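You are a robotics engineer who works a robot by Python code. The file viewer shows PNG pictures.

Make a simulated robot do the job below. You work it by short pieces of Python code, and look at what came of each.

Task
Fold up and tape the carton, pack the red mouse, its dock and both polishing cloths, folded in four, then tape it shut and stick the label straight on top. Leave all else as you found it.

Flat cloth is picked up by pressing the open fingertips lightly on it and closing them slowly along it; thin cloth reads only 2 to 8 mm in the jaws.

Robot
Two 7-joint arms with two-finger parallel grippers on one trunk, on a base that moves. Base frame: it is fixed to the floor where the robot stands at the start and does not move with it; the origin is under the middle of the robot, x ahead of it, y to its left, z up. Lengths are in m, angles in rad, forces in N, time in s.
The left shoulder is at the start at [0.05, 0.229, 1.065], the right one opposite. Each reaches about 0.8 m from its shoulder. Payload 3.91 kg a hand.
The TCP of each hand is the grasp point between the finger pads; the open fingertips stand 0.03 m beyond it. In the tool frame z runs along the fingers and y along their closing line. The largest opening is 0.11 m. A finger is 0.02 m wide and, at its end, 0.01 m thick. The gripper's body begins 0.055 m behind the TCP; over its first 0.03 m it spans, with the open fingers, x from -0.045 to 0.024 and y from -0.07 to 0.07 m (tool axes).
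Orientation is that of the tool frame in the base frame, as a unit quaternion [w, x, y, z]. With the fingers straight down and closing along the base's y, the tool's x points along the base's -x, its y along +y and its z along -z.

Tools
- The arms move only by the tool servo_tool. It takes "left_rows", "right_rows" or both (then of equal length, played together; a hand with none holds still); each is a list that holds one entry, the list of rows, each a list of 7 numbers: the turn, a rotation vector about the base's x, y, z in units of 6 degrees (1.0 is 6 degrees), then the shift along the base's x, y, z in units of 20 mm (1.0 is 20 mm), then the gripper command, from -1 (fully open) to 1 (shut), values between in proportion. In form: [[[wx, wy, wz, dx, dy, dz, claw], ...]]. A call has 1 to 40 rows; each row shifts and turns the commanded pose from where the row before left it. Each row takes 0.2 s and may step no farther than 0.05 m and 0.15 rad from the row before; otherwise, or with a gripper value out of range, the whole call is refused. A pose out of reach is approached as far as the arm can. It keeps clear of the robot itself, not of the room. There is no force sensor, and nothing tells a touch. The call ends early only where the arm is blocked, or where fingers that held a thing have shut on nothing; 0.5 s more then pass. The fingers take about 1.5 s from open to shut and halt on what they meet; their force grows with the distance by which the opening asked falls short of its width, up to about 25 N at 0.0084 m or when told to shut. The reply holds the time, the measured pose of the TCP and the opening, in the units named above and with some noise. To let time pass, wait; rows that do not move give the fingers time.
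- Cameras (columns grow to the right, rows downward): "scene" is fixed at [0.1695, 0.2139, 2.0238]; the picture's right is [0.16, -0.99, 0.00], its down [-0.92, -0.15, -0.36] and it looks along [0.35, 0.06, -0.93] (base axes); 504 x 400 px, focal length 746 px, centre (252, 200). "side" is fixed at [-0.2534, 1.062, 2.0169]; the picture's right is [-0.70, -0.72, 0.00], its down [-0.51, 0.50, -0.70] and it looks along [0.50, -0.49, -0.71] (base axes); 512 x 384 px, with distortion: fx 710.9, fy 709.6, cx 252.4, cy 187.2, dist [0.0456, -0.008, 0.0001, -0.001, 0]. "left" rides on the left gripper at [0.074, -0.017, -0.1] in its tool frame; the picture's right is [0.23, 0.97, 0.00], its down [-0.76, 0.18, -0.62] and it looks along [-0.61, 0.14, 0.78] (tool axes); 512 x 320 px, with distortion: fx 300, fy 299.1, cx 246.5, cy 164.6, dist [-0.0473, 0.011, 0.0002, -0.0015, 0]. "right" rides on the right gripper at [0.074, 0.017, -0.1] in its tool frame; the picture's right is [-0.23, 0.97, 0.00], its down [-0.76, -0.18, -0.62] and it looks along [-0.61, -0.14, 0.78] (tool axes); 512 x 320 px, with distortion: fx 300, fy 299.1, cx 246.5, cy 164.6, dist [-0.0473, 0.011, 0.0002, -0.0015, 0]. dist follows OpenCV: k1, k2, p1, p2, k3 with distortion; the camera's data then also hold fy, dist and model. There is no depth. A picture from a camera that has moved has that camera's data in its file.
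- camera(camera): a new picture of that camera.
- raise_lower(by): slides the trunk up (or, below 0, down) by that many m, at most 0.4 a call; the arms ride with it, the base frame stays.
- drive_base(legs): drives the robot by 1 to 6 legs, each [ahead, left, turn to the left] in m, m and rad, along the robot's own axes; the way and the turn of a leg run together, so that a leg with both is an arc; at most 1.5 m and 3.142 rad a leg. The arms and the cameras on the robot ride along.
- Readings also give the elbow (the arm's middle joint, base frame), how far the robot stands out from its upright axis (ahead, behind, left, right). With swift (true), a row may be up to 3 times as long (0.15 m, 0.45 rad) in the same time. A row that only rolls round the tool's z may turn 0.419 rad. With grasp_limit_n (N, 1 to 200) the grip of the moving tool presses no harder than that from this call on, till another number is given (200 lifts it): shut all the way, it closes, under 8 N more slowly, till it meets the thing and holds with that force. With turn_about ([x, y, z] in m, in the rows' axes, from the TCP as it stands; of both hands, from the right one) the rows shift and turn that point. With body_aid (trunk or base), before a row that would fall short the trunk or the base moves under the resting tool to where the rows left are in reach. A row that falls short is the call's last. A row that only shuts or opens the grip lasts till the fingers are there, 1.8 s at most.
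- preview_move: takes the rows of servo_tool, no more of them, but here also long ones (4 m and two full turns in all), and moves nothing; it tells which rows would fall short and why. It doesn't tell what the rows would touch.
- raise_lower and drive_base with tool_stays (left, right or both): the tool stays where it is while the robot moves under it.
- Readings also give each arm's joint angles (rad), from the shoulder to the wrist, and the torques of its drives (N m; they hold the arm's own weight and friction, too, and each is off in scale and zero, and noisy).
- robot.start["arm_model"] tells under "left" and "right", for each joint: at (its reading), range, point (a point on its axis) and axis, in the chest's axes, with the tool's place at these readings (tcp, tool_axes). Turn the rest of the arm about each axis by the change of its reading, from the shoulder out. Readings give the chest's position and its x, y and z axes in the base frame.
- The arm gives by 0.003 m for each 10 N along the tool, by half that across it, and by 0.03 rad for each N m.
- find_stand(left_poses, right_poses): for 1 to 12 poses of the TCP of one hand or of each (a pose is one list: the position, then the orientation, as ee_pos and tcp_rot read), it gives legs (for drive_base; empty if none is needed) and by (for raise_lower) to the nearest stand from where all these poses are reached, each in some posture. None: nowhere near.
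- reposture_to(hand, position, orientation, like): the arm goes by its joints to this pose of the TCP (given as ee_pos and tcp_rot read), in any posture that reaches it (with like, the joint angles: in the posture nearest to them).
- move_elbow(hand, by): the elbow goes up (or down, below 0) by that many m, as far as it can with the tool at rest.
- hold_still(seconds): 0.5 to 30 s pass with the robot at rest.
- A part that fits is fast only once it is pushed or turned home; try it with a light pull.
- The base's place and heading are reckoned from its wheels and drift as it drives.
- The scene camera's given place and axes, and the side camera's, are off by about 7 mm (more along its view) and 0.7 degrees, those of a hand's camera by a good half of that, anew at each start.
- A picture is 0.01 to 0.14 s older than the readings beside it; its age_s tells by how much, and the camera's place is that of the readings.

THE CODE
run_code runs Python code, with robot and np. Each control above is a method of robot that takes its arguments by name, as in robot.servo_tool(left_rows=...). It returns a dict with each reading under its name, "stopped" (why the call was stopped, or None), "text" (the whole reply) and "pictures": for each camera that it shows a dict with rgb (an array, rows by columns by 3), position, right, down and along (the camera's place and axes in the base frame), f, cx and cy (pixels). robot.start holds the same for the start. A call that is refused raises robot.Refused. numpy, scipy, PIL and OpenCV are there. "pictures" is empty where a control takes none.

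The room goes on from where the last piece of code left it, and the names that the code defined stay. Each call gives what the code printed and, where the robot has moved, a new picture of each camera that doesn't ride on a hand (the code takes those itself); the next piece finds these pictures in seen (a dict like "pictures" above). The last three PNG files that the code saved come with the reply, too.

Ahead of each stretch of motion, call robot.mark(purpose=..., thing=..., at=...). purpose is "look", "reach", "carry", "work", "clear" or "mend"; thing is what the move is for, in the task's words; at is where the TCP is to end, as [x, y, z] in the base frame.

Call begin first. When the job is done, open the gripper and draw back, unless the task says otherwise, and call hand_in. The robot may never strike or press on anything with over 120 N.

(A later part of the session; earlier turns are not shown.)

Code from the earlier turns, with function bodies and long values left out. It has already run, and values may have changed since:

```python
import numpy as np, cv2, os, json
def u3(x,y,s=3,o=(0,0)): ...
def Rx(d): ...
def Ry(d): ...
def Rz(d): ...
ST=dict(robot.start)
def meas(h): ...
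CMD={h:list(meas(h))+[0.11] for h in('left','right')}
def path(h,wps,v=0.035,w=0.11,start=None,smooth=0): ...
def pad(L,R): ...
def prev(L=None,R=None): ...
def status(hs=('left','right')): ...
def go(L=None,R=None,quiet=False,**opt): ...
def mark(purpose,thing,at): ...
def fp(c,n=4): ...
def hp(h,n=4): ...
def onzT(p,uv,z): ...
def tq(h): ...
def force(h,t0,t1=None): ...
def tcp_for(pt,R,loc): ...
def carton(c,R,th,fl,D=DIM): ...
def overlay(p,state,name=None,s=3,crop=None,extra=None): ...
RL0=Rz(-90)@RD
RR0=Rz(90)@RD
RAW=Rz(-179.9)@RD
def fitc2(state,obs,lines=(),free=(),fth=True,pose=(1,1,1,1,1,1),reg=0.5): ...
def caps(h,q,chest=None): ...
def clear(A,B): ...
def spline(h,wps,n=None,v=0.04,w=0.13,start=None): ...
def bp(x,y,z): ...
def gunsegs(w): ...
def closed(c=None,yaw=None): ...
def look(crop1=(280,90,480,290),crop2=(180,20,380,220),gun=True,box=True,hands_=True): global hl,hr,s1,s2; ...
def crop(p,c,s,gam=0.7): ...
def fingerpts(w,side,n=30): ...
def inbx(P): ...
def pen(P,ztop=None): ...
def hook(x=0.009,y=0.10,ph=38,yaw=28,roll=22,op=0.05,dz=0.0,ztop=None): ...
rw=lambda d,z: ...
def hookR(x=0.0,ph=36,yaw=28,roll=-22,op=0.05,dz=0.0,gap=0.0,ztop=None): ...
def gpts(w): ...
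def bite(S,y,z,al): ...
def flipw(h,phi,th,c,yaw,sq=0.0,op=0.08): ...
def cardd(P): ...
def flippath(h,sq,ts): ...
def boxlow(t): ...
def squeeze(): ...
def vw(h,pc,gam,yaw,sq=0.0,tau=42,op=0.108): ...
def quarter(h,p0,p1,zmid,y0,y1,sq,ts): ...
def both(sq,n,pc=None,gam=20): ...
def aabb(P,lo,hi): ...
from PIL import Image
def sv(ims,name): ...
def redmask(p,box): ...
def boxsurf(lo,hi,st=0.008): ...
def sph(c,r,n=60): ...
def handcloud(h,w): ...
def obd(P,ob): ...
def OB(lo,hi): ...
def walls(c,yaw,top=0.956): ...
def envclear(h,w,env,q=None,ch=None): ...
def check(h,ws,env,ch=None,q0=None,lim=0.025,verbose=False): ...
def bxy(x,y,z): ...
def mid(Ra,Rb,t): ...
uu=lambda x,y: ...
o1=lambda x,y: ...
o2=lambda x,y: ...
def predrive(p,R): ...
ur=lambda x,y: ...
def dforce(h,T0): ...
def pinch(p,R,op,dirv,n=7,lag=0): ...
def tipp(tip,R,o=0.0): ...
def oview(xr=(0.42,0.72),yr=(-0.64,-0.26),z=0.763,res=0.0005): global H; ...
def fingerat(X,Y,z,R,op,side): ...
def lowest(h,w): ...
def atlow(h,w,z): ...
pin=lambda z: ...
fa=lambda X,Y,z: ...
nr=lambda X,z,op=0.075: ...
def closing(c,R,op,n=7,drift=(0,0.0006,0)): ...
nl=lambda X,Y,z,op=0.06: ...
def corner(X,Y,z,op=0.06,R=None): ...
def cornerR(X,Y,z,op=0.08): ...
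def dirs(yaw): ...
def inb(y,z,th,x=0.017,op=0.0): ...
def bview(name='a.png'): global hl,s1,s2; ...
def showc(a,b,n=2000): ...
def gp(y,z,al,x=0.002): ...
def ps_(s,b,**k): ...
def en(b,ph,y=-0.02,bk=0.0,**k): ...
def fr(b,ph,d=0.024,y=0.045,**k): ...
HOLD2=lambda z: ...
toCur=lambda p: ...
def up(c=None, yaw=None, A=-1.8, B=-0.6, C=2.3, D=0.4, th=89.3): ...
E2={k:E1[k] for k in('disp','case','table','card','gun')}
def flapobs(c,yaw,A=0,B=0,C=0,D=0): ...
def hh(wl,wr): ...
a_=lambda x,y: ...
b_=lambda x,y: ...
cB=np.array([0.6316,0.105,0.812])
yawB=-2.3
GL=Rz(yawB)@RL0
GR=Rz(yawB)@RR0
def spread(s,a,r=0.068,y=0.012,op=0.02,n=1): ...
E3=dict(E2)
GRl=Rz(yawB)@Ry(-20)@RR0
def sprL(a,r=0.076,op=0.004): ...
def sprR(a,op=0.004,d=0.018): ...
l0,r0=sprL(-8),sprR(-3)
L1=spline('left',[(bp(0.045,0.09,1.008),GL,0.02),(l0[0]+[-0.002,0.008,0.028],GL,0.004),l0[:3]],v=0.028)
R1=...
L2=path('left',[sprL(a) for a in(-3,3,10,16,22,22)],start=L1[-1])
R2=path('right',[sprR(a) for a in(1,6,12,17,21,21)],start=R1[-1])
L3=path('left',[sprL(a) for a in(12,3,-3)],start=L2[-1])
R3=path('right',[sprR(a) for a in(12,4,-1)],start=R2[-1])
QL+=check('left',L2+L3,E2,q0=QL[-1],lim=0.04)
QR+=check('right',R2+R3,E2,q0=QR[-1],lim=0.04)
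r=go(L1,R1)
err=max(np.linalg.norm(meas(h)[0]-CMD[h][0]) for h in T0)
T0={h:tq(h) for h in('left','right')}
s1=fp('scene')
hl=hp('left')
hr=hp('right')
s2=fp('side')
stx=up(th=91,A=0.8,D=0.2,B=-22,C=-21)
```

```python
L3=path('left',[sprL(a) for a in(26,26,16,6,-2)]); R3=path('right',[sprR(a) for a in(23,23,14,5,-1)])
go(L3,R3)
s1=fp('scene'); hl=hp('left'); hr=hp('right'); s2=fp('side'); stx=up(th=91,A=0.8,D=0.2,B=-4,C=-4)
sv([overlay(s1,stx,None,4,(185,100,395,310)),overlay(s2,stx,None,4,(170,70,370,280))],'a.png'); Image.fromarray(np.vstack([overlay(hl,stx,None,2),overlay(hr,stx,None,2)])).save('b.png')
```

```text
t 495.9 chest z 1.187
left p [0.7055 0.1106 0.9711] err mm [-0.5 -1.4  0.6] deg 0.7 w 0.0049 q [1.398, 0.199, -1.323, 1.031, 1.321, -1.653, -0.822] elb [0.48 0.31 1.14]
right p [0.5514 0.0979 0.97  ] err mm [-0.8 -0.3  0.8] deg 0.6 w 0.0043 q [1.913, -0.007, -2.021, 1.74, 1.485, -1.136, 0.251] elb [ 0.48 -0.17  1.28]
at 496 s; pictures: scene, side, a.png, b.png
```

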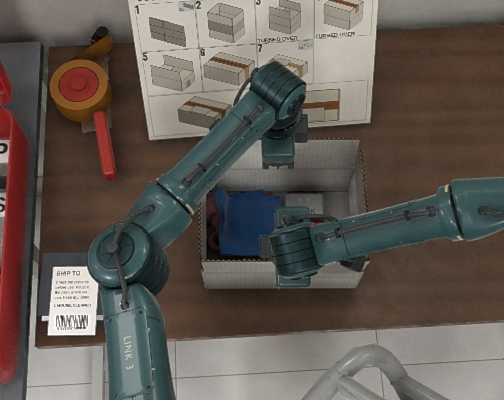

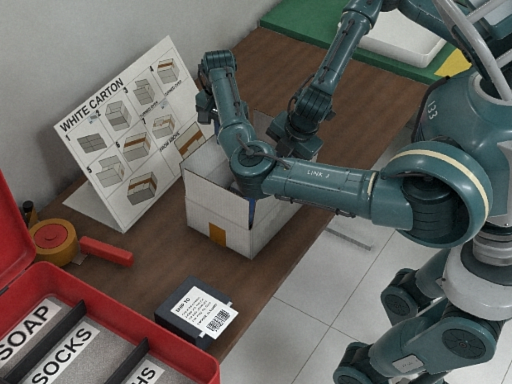

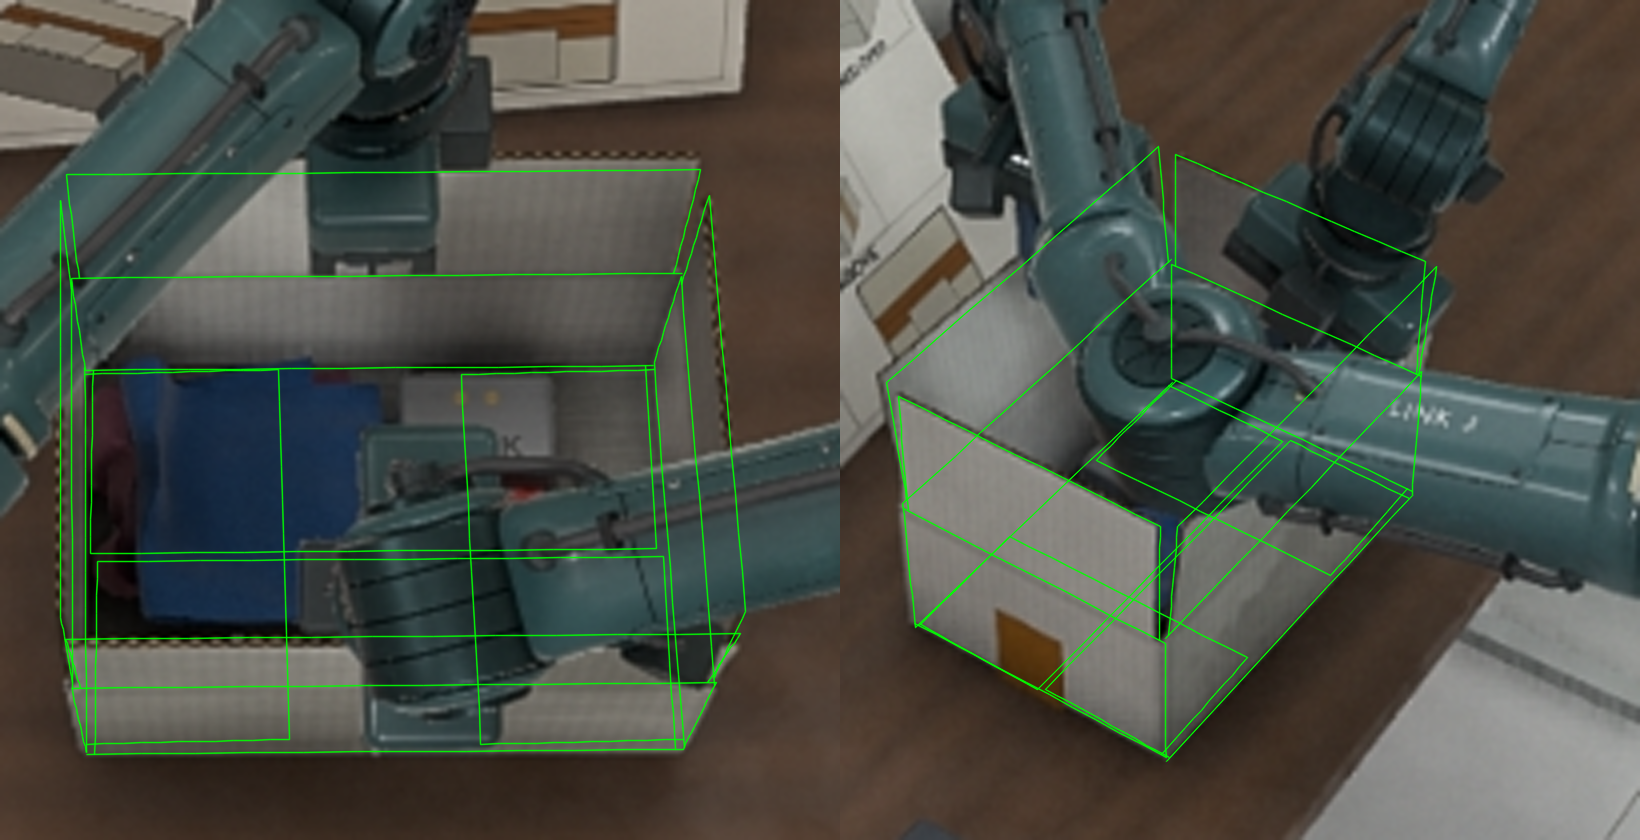

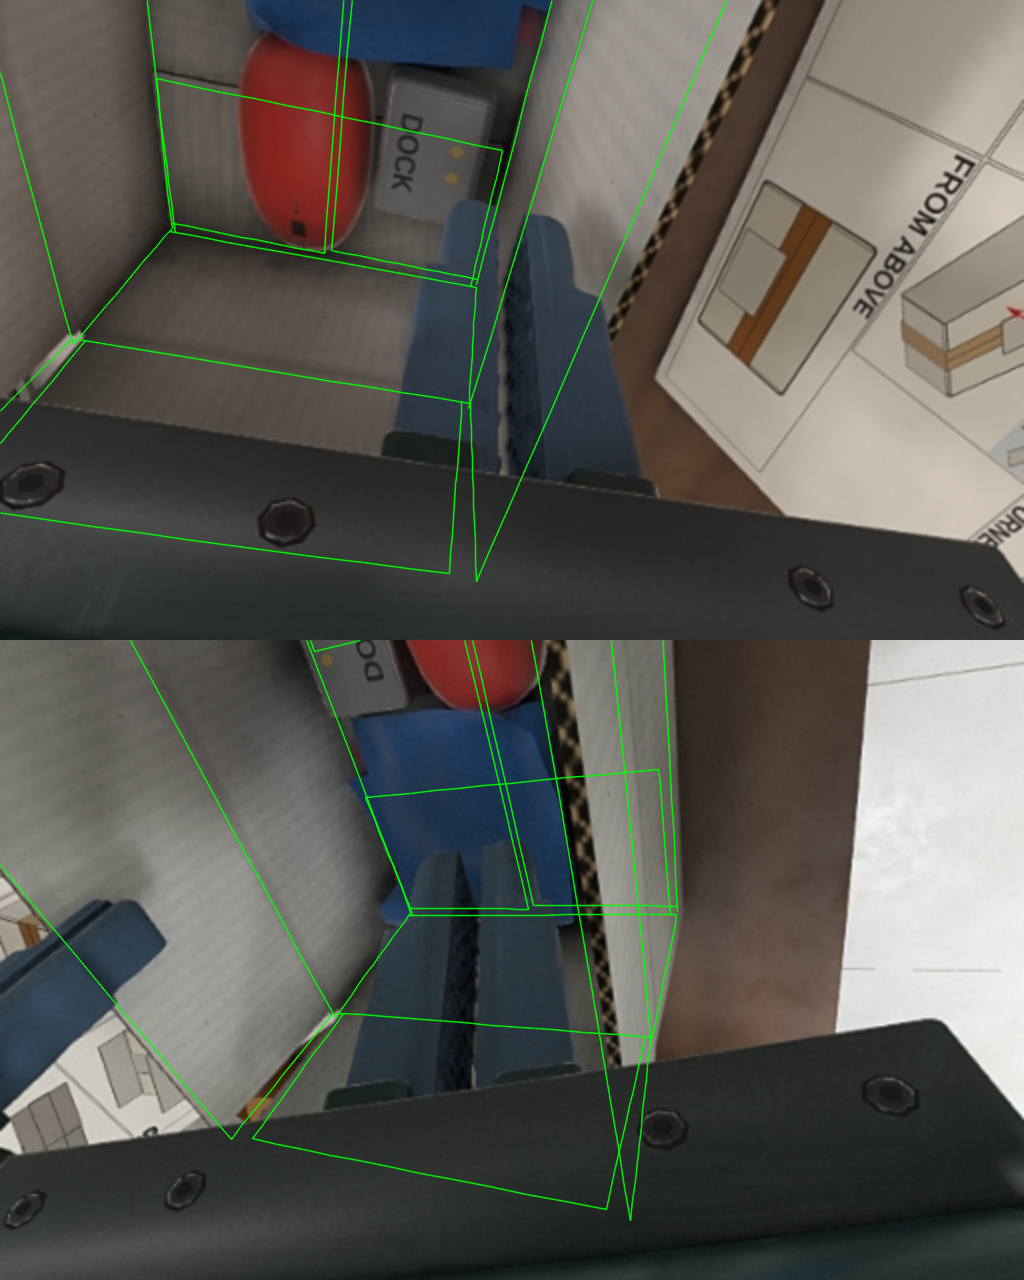

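```python
l0,r0=ps_(1,-8),ps_(-1,-8)
L1=spline('left',[(CMD['left'][0]+[-0.008,0.012,0.032],GL,0.012),(bp(0.03,0.09,1.008),GL,0.05),(l0[0]+[0,0,0.036],GL,0.08),l0[:3]],v=0.03)
R1=spline('right',[(CMD['right'][0]+[0.004,-0.014,0.033],mid(GRl,GR,0.15),0.012),(bp(-0.04,-0.09,1.008),mid(GRl,GR,0.6),0.05),(r0[0]+[0,-0.001,0.036],GR,0.08),r0[:3]],n=len(L1))
L1,R1=pad(L1,R1)
E3=dict(E2); E3.update(flapobs(cB,yawB,0.8,-9,-6.5,0.2))
QL=check('left',L1,E3,lim=0.02); QR=check('right',R1,E3,lim=0.02); print([hh(a,b) for a,b in zip(L1,R1)])
for h,W in(('left',L1),('right',R1)):
    # also between the rows
    Wd=[(0.5*(a[0]+b[0]),mid(a[1],b[1],0.5),a[2]) for a,b in zip(W,W[1:])]; print(h,min((round(float(v[0]),4),k) for w in Wd for k,v in envclear(h,w,E3).items()))
```

```text
left 8 rows; margin 0.25 err 0.0000 end q [ 1.29  0.71 -1.28  1.56  1.36 -1.67 -0.83] elb [0.41 0.45 1.13] {'fA': (0.0114, 'fing', 7)}
right 8 rows; margin 0.44 err 0.0000 end q [ 1.8   0.38 -2.01  1.53  1.81 -1.24 -0.45] elb [ 0.47 -0.29  1.25] {'fD': (0.0106, 'fing', 7)}
[0.024, 0.02, 0.057, 0.096, 0.146, 0.201, 0.216, 0.215]
left (0.0116, 'fA')
right (0.0112, 'fD')
at 496 s; pictures: none, as the robot has not moved
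```

```python
mark('reach','carton short flaps',L1[-1][0]); go(L1,R1)
T0={h:tq(h) for h in('left','right')}
bs=[-2,4,10,14,24,36,48,59,70,81,90,99,108,116,121]
L2=path('left',[ps_(1,b) for b in bs]); R2=path('right',[ps_(-1,b) for b in bs])
mark('work','carton short flaps',L2[-1][0])
r=go(L2[:4],R2[:4]); print([np.round(force(h,T0[h]),1) for h in T0])
s1=fp('scene'); hl=hp('left'); hr=hp('right'); stx=up(th=91,A=14,D=14,B=-9,C=-6.5)
overlay(s1,stx,'a.png',4,(185,100,395,310)); Image.fromarray(np.vstack([overlay(hl,stx,None,2),overlay(hr,stx,None,2)])).save('b.png')
```

```text
t 498.0 chest z 1.1862
left p [0.6366 0.2564 0.9621] err mm [-1.1 -1.2  0.3] deg 0.8 w 0.0846 q [1.292, 0.719, -1.272, 1.56, 1.37, -1.669, -0.82] elb [0.41 0.46 1.12]
right p [ 0.6243 -0.0476  0.963 ] err mm [-1.2 -0.1  1.2] deg 0.7 w 0.0848 q [1.801, 0.391, -2.004, 1.541, 1.813, -1.232, -0.452] elb [ 0.47 -0.29  1.25]
t 499.2 chest z 1.1862
left p [0.6358 0.2305 0.962 ] err mm [-0.9  0.3  0.9] deg 0.8 w 0.0846 q [1.295, 0.661, -1.278, 1.562, 1.356, -1.679, -0.763] elb [0.42 0.44 1.12]
right p [ 0.6259 -0.0216  0.9626] err mm [-0.7 -1.5  1.5] deg 0.5 w 0.0848 q [1.782, 0.318, -1.979, 1.484, 1.819, -1.25, -0.431] elb [ 0.48 -0.27  1.24]
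[array([-0.1,  4.2,  0.8]), array([-0.6, -3.8,  0.1])]
at 499 s; pictures: scene, side, a.png, b.png
```

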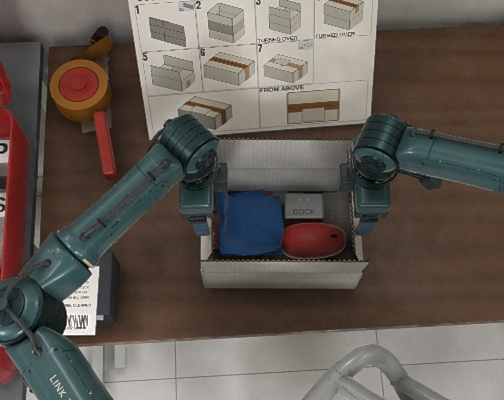

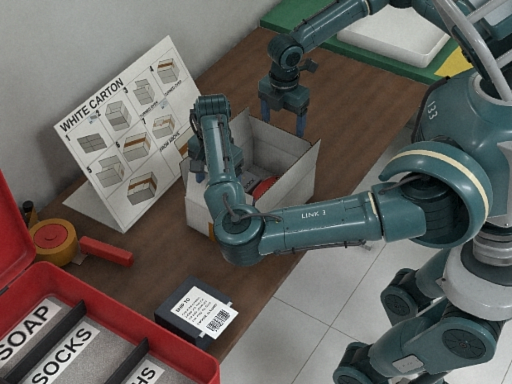

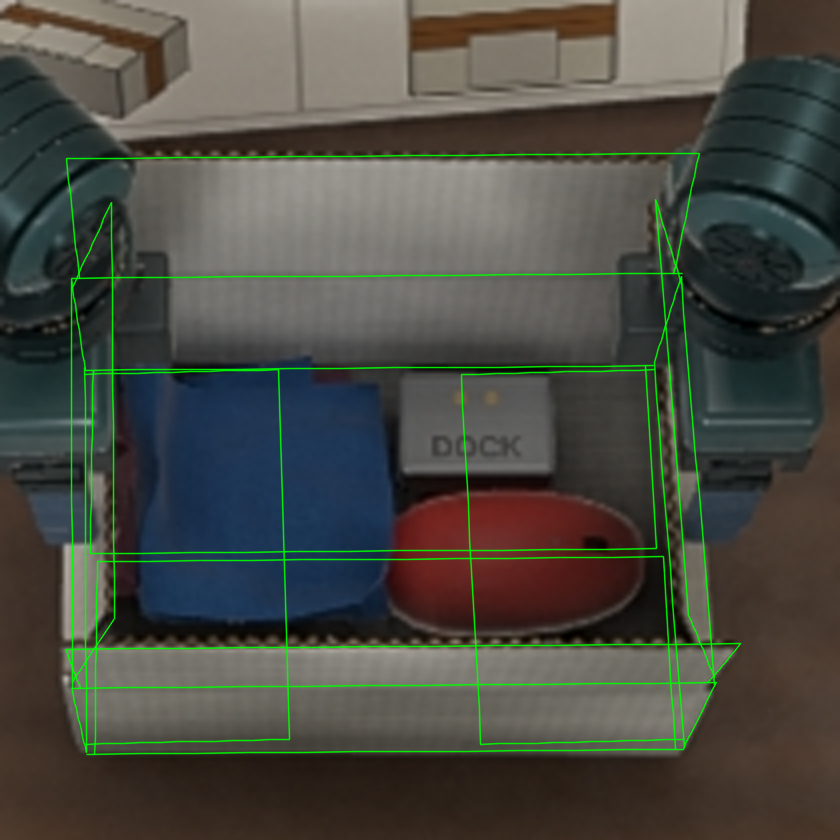

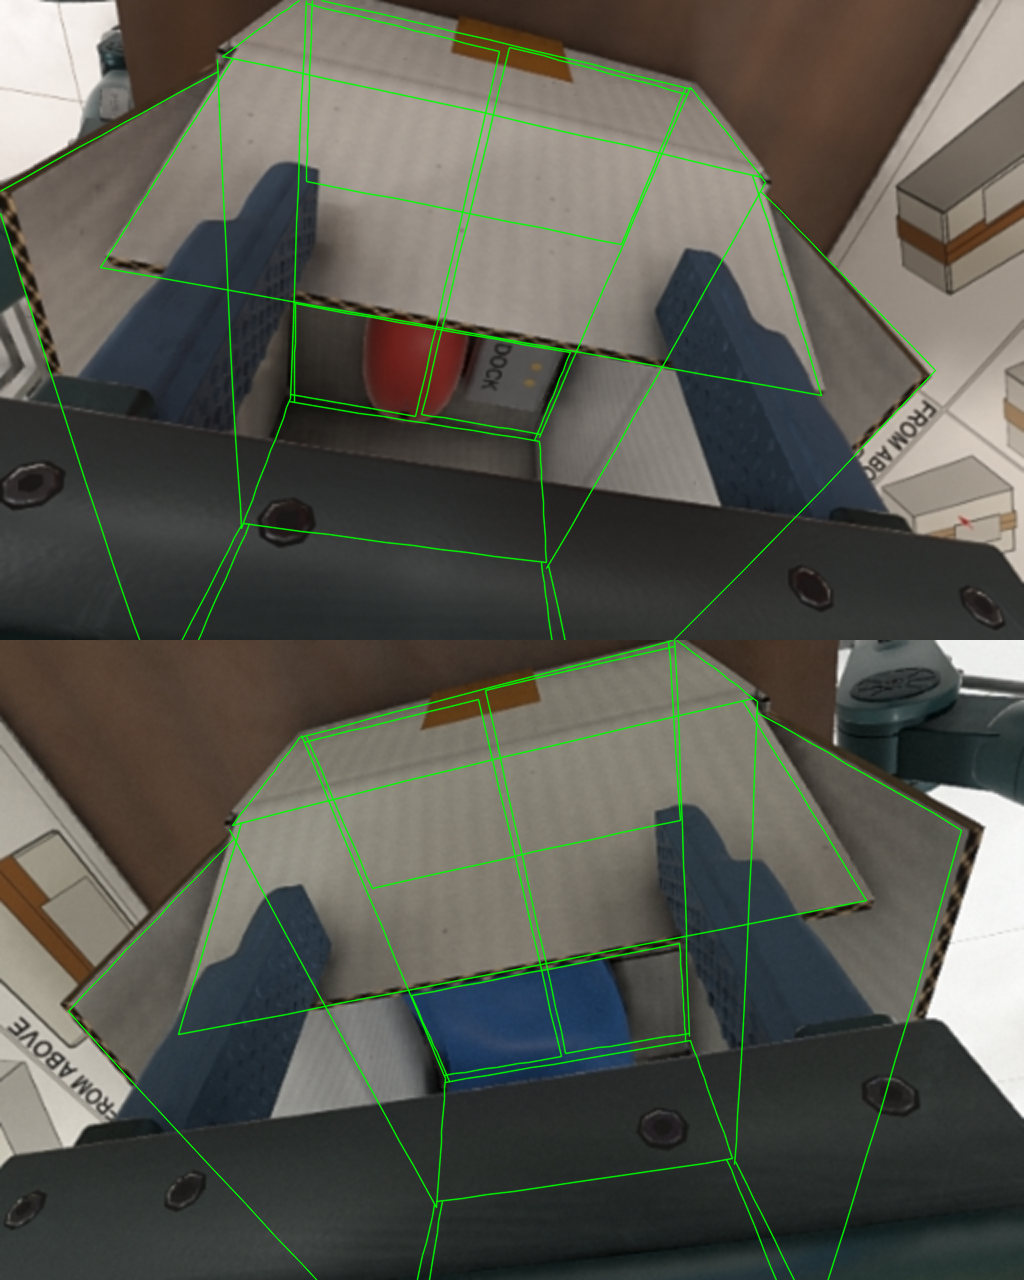

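```python
r=go(L2[4:13],R2[4:13]); print([np.round(force(h,T0[h]),1) for h in T0])
err=max(np.linalg.norm(meas(h)[0]-CMD[h][0]) for h in T0)
if not r['stopped'] and err<0.004:
    r=go(L2[13:],R2[13:]); print([np.round(force(h,T0[h]),1) for h in T0])
s1=fp('scene'); hl=hp('left'); hr=hp('right'); stx=up(th=91,A=121,D=121,B=-9,C=-6.5)
overlay(s1,stx,'a.png',4,(185,100,395,310)); Image.fromarray(np.vstack([overlay(hl,stx,None,2),overlay(hr,stx,None,2)])).save('b.png')
```

```text
t 501.4 chest z 1.1859
left p [0.634  0.1717 0.8794] err mm [-0.5 -3.9  2.8] deg 1.0 w 0.0848 q [1.187, 0.51, -1.37, 1.466, 1.246, -1.525, -0.696] elb [0.44 0.4  1.08]
right p [0.6279 0.0357 0.8793] err mm [-0.9  1.3  2.7] deg 0.6 w 0.0848 q [1.604, 0.113, -2.023, 1.278, 1.747, -1.143, -0.393] elb [ 0.49 -0.21  1.19]
[array([ 1.7, -1.4,  4.4]), array([-0.6, -0.3,  4. ])]
at 501 s; pictures: scene, side, a.png, b.png
```

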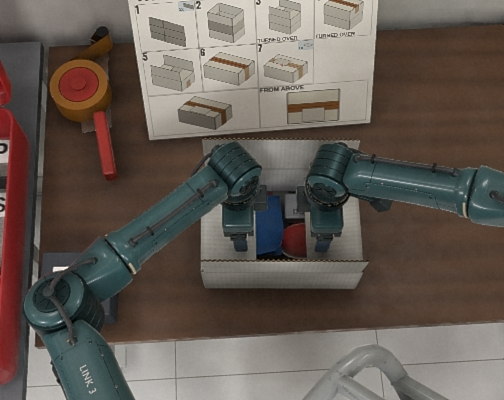

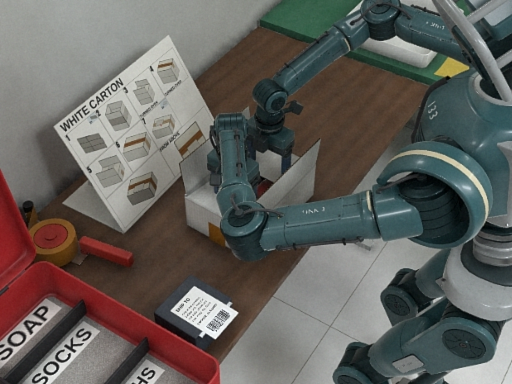

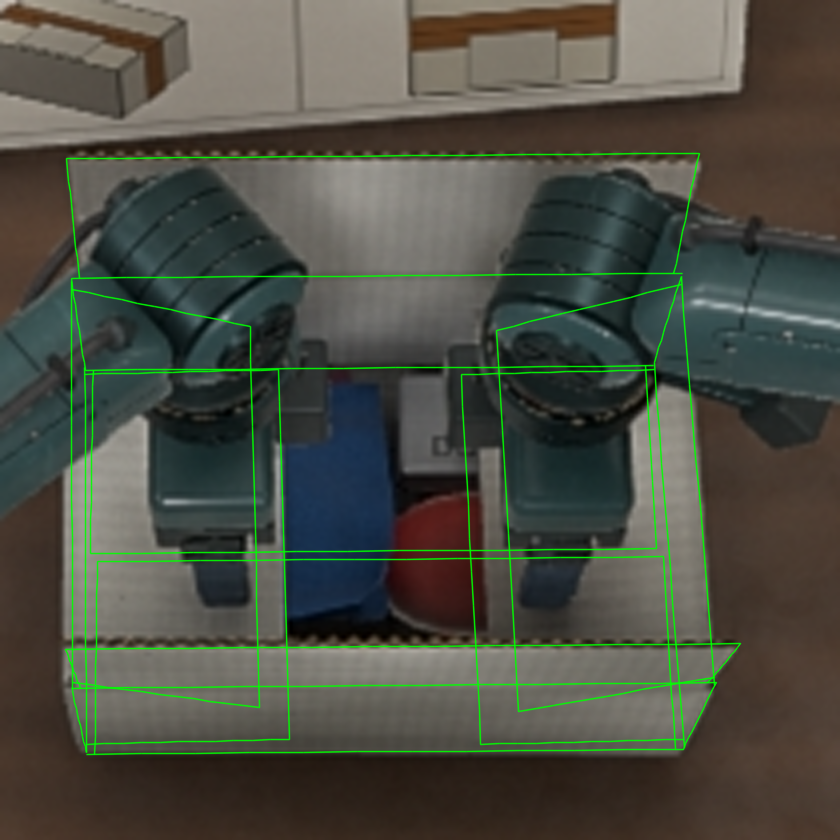

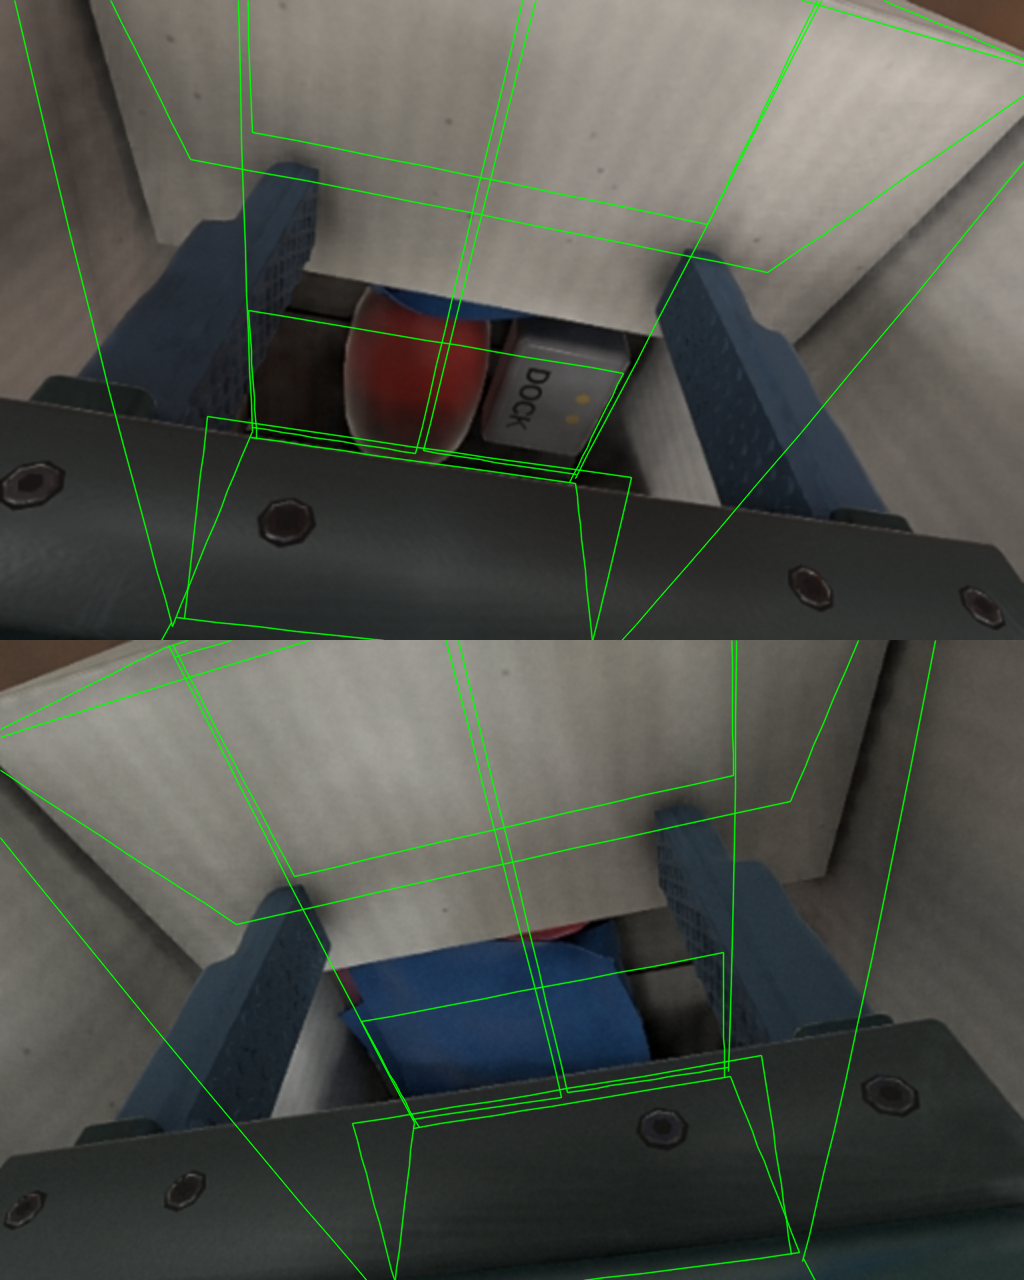

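```python
L2=path('left',[ps_(1,b) for b in(116,123)]); R2=path('right',[ps_(-1,b) for b in(116,123)])
r=go(L2,R2); print([np.round(force(h,T0[h]),1) for h in T0])
bu=[112,98,84,70]
L3=path('left',[ps_(1,b) for b in bu]); R3=path('right',[ps_(-1,b) for b in bu])
GH2=Rz(yawB)@RAW
L4=spline('left',[(bp(0.003,0.075,0.965),GL,0.085),(bp(0.014,0.04,1.0),mid(GL,GH2,0.45),0.10),(bp(0.033,0.0,0.985),GH2,0.11)],start=L3[-1],w=0.14)
w0=en(-6.5,60,clear=0.014)
R4=spline('right',[(bp(-0.003,-0.085,0.97),GR,0.08),(bp(-0.03,-0.085,1.02),mid(GR,w0[1],0.2),0.07),(bp(-0.105,-0.05,1.025),mid(GR,w0[1],0.7),0.06),w0[:3]],start=R3[-1],w=0.14)
L4,R4=pad(L4,R4)
E3=dict(E2); E3.update(flapobs(cB,yawB,62,-9,-6.5,62))
QL=check('left',L3+L4,E2,lim=0.02); QR=check('right',R3+R4,E2,lim=0.02); check('left',L4,E3,q0=QL[3],lim=0.02); check('right',R4,E3,q0=QR[3],lim=0.02)
print(min(clear(caps('left',a),caps('right',b)) for a,b in zip(QL,QR)),min(hh(a,b) for a,b in zip(L4,R4)))
```

```text
t 502.2 chest z 1.1858
left p [0.6343 0.1761 0.8667] err mm [-0.3 -4.8  2.6] deg 1.1 w 0.0846 q [1.166, 0.513, -1.377, 1.45, 1.237, -1.501, -0.717] elb [0.43 0.4  1.08]
right p [0.6279 0.0309 0.8663] err mm [-0.6  1.8  2.2] deg 0.9 w 0.0848 q [1.58, 0.124, -2.03, 1.276, 1.728, -1.122, -0.398] elb [ 0.49 -0.21  1.18]
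[array([ 1. , -3. ,  2.4]), array([-0.1,  2.3,  3.3])]
left 18 rows; margin 0.27 err 0.0002 end q [ 1.43  0.29 -1.39  1.28  1.4  -1.67 -2.23] elb [0.48 0.34 1.15] {}
right 18 rows; margin 0.33 err 0.0002 end q [ 2.05 -0.07 -2.03  1.97  1.36 -1.19  2.14] elb [ 0.46 -0.15  1.32] {}
left 14 rows; margin 0.27 err 0.0002 end q [ 1.43  0.29 -1.39  1.28  1.4  -1.67 -2.23] elb [0.48 0.34 1.15] {}
right 14 rows; margin 0.33 err 0.0000 end q [ 2.05 -0.07 -2.03  1.97  1.36 -1.19  2.14] elb [ 0.46 -0.15  1.32] {'fC': (0.014, 'fing', 13)}
(np.float64(0.038), 'motor', 'motor') 0.06
at 502 s; pictures: scene, side
```

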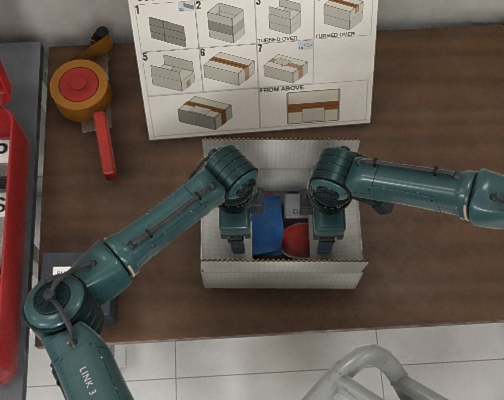

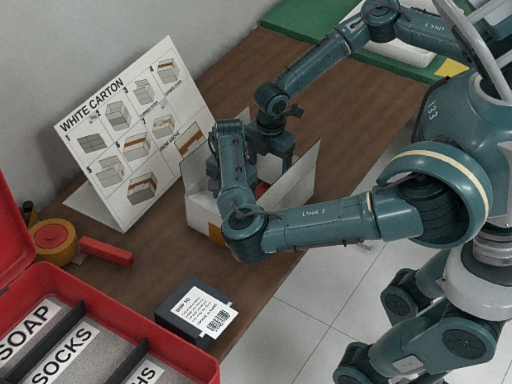

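```python
mark('reach','carton long flap',R4[-1][0])
go(L3+L4,R3+R4)
s1=fp('scene'); hl=hp('left'); hr=hp('right'); s2=fp('side'); stx=up(th=91,A=62,D=62,B=-9,C=-6.5)
sv([overlay(s1,stx,None,4,(185,100,395,310)),overlay(s2,stx,None,4,(170,70,370,280))],'a.png'); Image.fromarray(np.vstack([overlay(hl,stx,None,2),overlay(hr,stx,None,2)])).save('b.png')
```

```text
t 506.4 chest z 1.1863
left p [0.6645 0.1029 0.9857] err mm [-0.1 -0.8  0.7] deg 1.0 w 0.1085 q [1.428, 0.276, -1.372, 1.258, 1.403, -1.689, -2.234] elb [0.48 0.33 1.15]
right p [0.5051 0.0904 0.9914] err mm [-1.4  0.4  0.7] deg 0.8 w 0.0605 q [2.063, -0.077, -2.037, 1.983, 1.344, -1.192, 2.162] elb [ 0.46 -0.15  1.32]
at 506 s; pictures: scene, side, a.png, b.png
```

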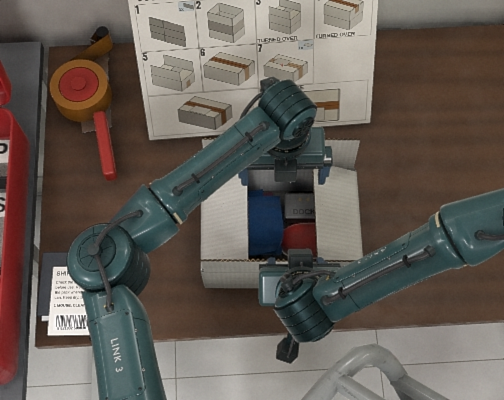

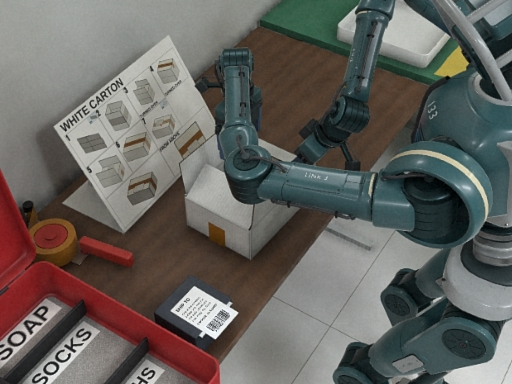

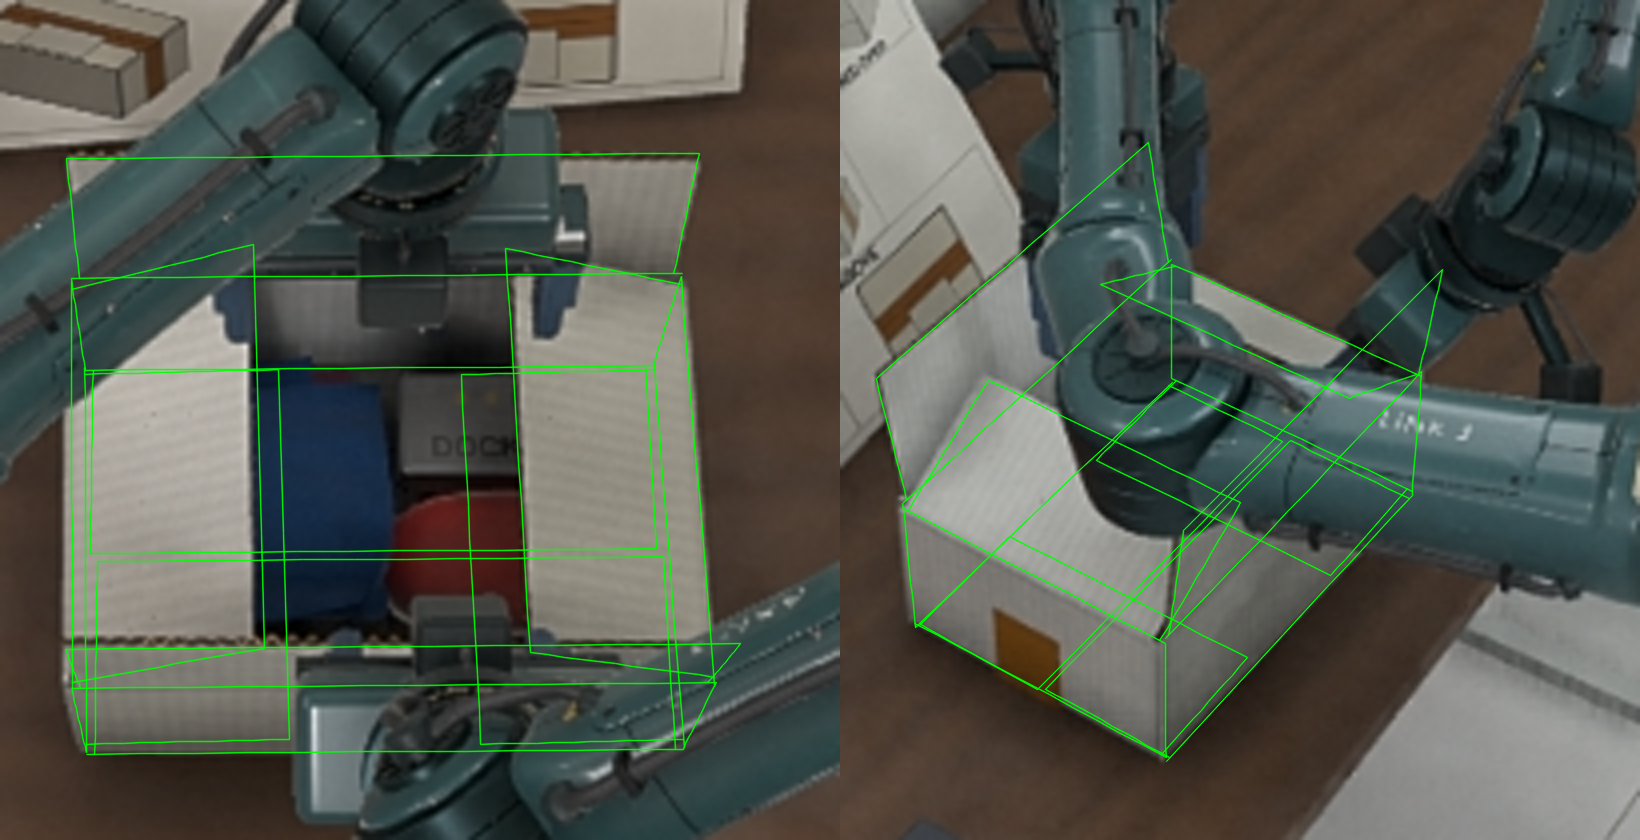

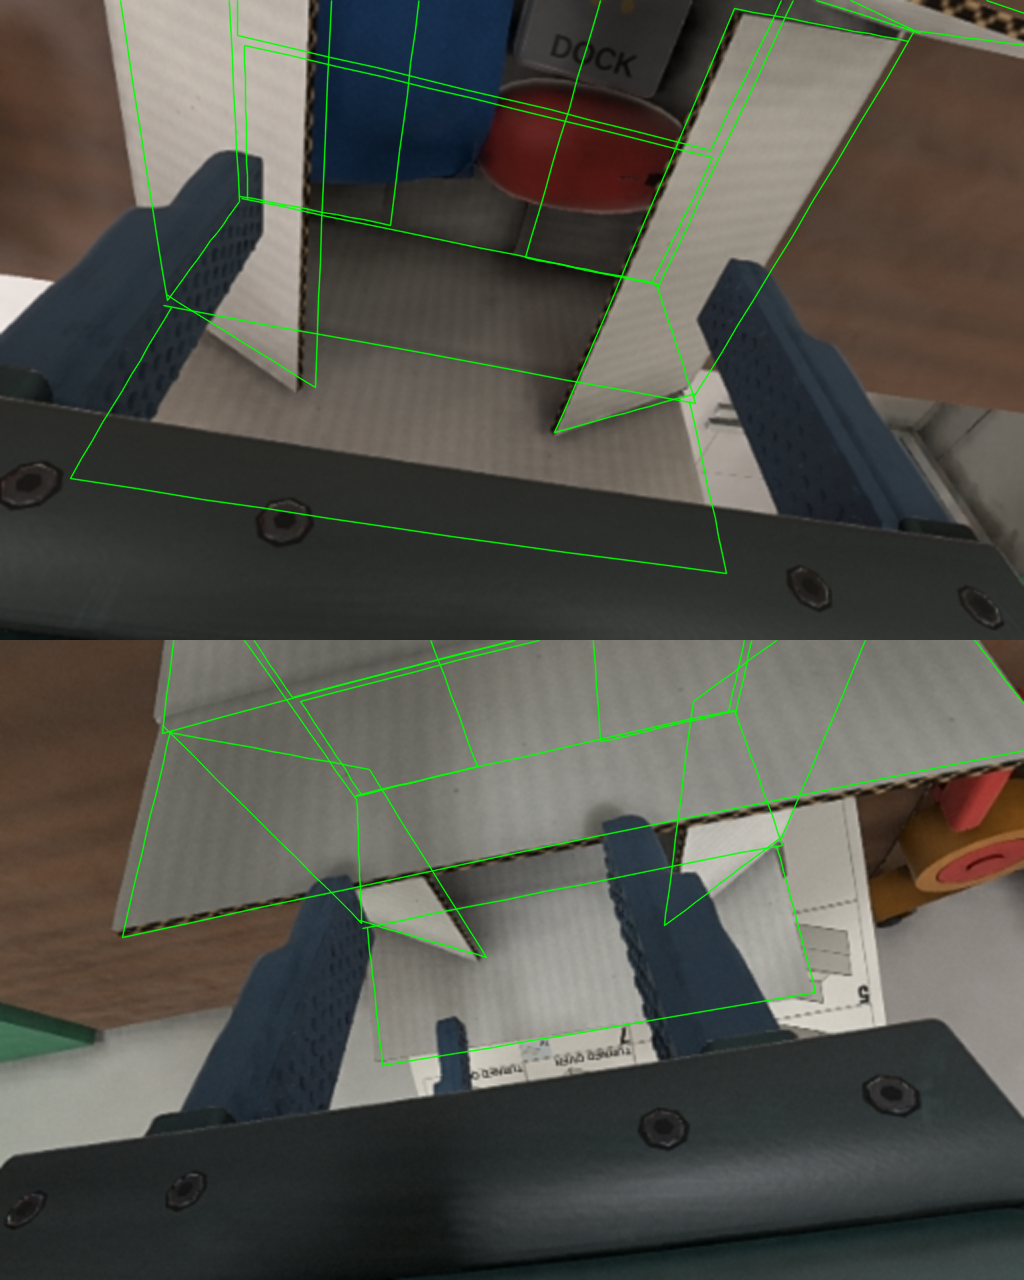

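```python
a_=lambda x,y:u3(x,y,4,(185,100))
obs=[(hl,'A+Ct',uu(298,389)),(hl,'D+Ct',uu(555,433)),(hl,'D+Bt',uu(741,12)),(hl,'D+Bh',uu(905,38)),(hl,'D+Ch',uu(686,392)),(hr,'C+Dt',ur(115,927)),(hr,'C+Dw',ur(157,718)),(hr,'D+Bt',ur(484,959)),
(s1,'C-Aw',a_(81,753)),(s1,'C-Dw',a_(680,752)),(s1,'C+At',a_(63,643)),(s1,'B+Dt',a_(698,154))]
lines=[(hr,'C+At','C+Dt',ur(1020,757)),(hr,'C+At','C+Dt',ur(500,860)),(hl,'A+Bt','A+Ct',uu(313,5)),(hr,'B+At','B+Dt',ur(500,1047))]
st=fitc2(stx,obs,lines,free=('A+','B+','C+','D+'),pose=(1,1,1,0,0,1))
P,_=carton(*st)
for k in('A+Bt','A+Ct','D+Bt','D+Ct','C+At','C+Dt','B+At','B+Dt'): print(k,np.round(P[k],4))
print('in the left camera',[np.round(onzT(hl,uu(*u),0.902),4) for u in((313,5),(298,389),(741,12),(555,433))])
```

```text
c [0.6331 0.1049 0.8111] rot [ 0.   0.  -3.7] th 91.7 {'A+': 56.7, 'B+': -10.1, 'C+': -7.2, 'D+': 60.6, 'A-': 90.0, 'B-': 90.0, 'C-': 90.0, 'D-': 90.0} res [0.6 1.  0.8 3.5 3.1 2.4 5.  1.  2.5 0.1 0.7 0.8] lines [-1.2 -3.7 -0.5 -1.6]
A+Bt [0.7262 0.1582 0.9086]
A+Ct [0.5518 0.164  0.9086]
D+Bt [0.7146 0.0488 0.9035]
D+Ct [0.5402 0.0547 0.9035]
C+At [0.5395 0.2356 0.9517]
C+Dt [ 0.5232 -0.0183  0.9517]
B+At [0.7475 0.2278 0.9511]
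B+Dt [ 0.7313 -0.0261  0.9511]
in the left camera [array([0.694 , 0.1605, 0.902 ]), array([0.5442, 0.1663, 0.902 ]), array([0.7147, 0.0481, 0.902 ]), array([0.5396, 0.0539, 0.902 ])]
at 506 s; pictures: none, as the robot has not moved
```

```python
cB=np.array([0.6328,0.1055,0.8118]); yawB=-3.0; GH2=Rz(-2.5)@RAW
pH=lambda z:np.array([0.667,0.1052,z])
L5=path('left',[(pH(0.948),GH2,0.11,2),(pH(0.925),GH2,0.11,2),(pH(0.902),GH2,0.106,2),(pH(0.8865),GH2,0.102,2)])
T0={h:tq(h) for h in('left','right')}
mark('work','carton short flaps',L5[-1][0]); go(L5,None); print(np.round(force('left',T0['left']),1))
s1=fp('scene'); hl=hp('left'); hr=hp('right'); s2=fp('side'); stx=up(th=91.3,A=92,D=92,B=-9.5,C=-7)
sv([overlay(s1,stx,None,4,(185,100,395,310)),overlay(s2,stx,None,4,(170,70,370,280))],'a.png'); Image.fromarray(np.vstack([overlay(hl,stx,None,2),overlay(hr,stx,None,2)])).save('b.png')
```

```text
t 508.3 chest z 1.1863
left p [0.6667 0.1043 0.8883] err mm [-0.3 -0.9  1.8] deg 0.9 w 0.1017 q [1.292, 0.257, -1.461, 1.178, 1.318, -1.513, -2.279] elb [0.47 0.33 1.1 ]
[-0.2  0.1  3.5]
at 508 s; pictures: scene, side, a.png, b.png
```

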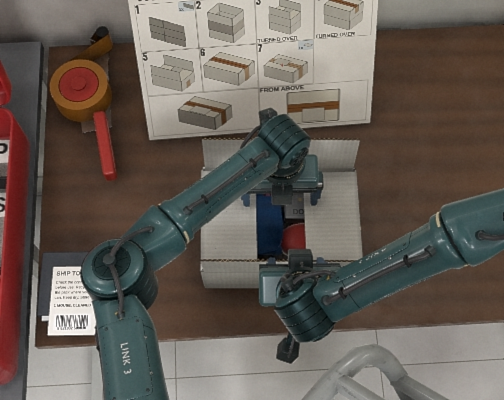

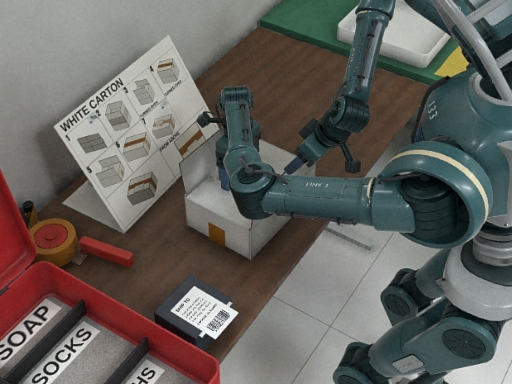

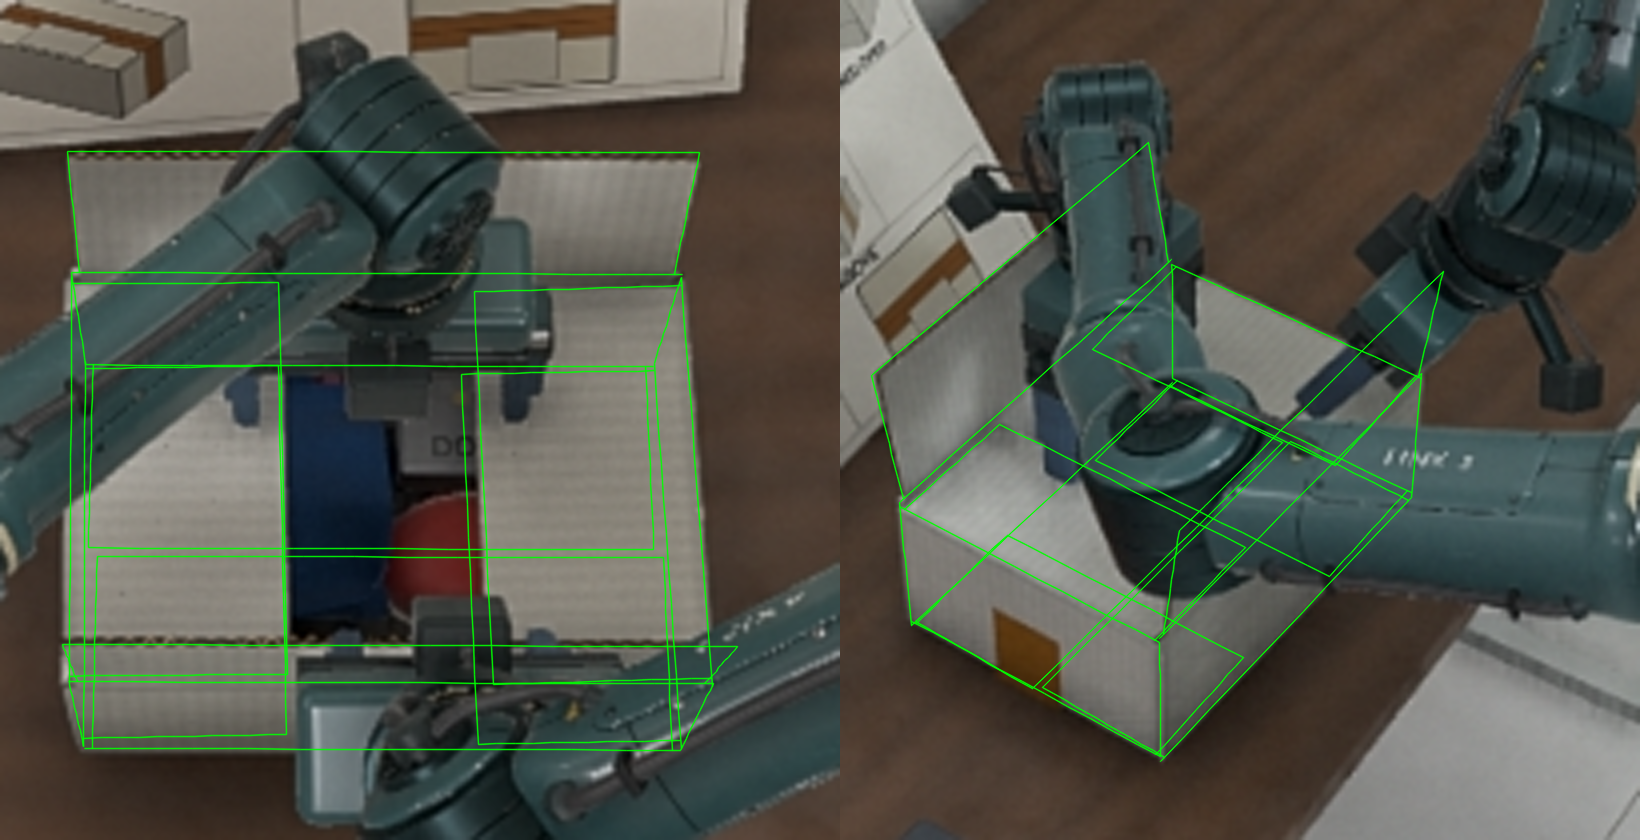

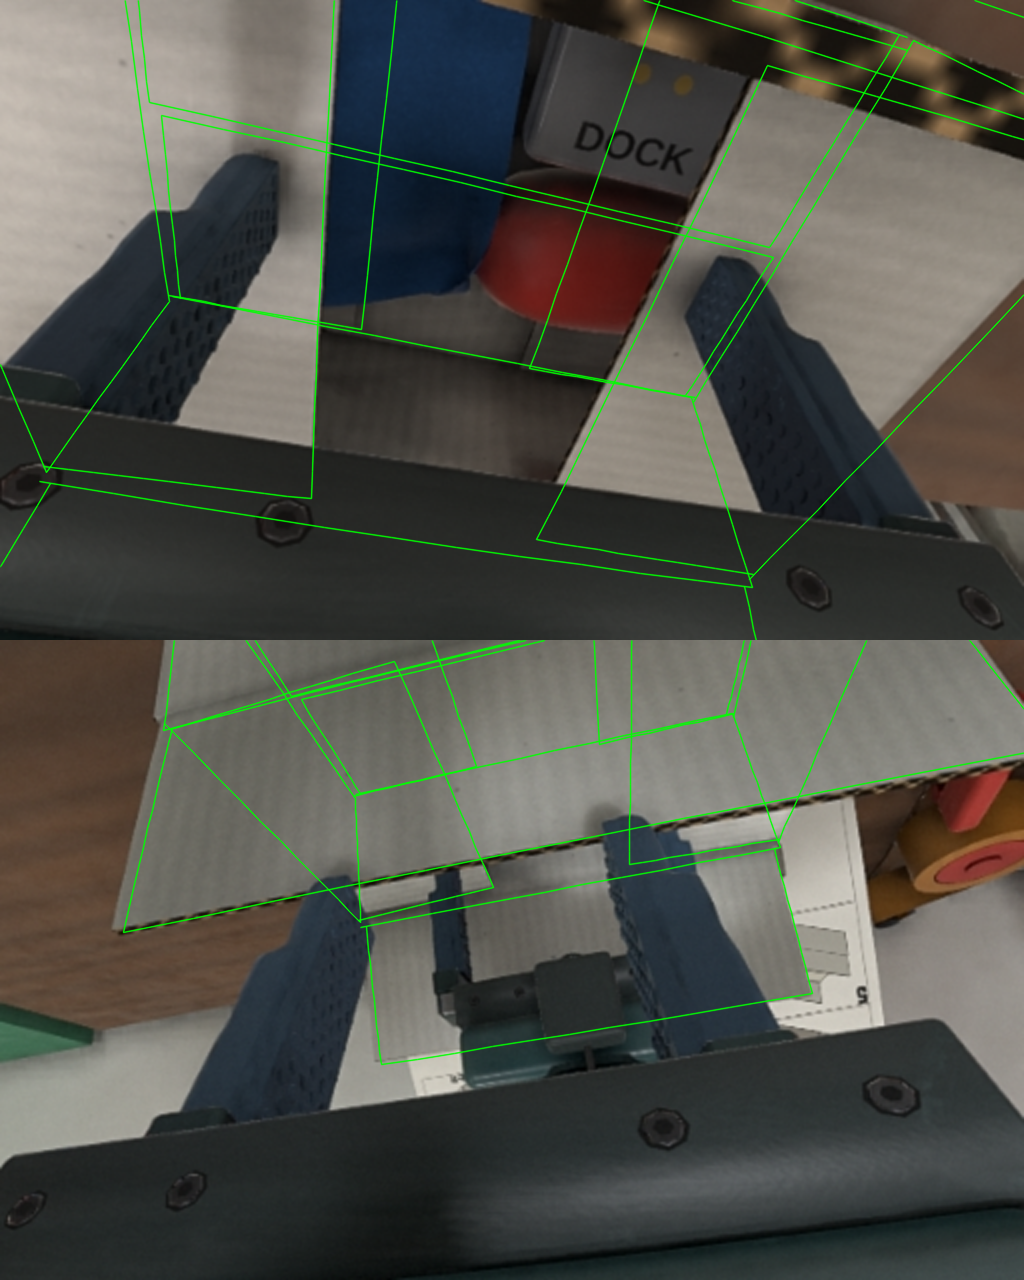

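```python
R6=path('right',[en(-7,60,clear=0.004),en(-6,60)]+[en(b,ph,bk=bk) for b,ph,bk in((0,60,0),(6,60,0),(12,60,.001),(19,59,.002),(27,57,.002),(36,54,.003),(45,50,.003),(54,46,.003))])
QR=check('right',R6,E2); ql=np.array(ST['left_joint angles']); print([hh(CMD['left'],w) for w in R6])
mark('work','carton long flap',R6[-1][0]); r=go(None,R6[:6]); print([np.round(force(h,T0[h]),1) for h in T0]); status(['left'])
s1=fp('scene'); hr=hp('right'); s2=fp('side'); stx=up(th=91.3,A=92,D=92,B=-9.5,C=18)
sv([overlay(s1,stx,None,4,(185,100,395,310)),overlay(s2,stx,None,4,(170,70,370,280))],'a.png'); overlay(hr,stx,'b.png',2);
```

```text
right 10 rows; margin 0.23 err 0.0002 end q [ 1.93 -0.17 -2.26  1.79  1.02 -1.16  2.27] elb [ 0.47 -0.12  1.28] {}
[0.086, 0.082, 0.073, 0.063, 0.055, 0.046, 0.034, 0.024, 0.015, 0.015]
t 509.9 chest z 1.1859
right p [0.5485 0.0904 0.9776] err mm [-2.6  0.6  3.1] deg 0.6 w 0.0601 q [2.014, -0.066, -2.101, 1.861, 1.312, -1.133, 2.073] elb [ 0.47 -0.15  1.31]
[array([ 1.2, -0.4,  2.7]), array([-4.8, -1.2,  5.9])]
left p [0.6667 0.1043 0.8882] err mm [-0.3 -0.9  1.7] deg 0.7 w 0.1019 q [1.292, 0.257, -1.461, 1.178, 1.316, -1.511, -2.279] elb [0.47 0.33 1.1 ]
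at 510 s; pictures: scene, side, a.png, b.png
```

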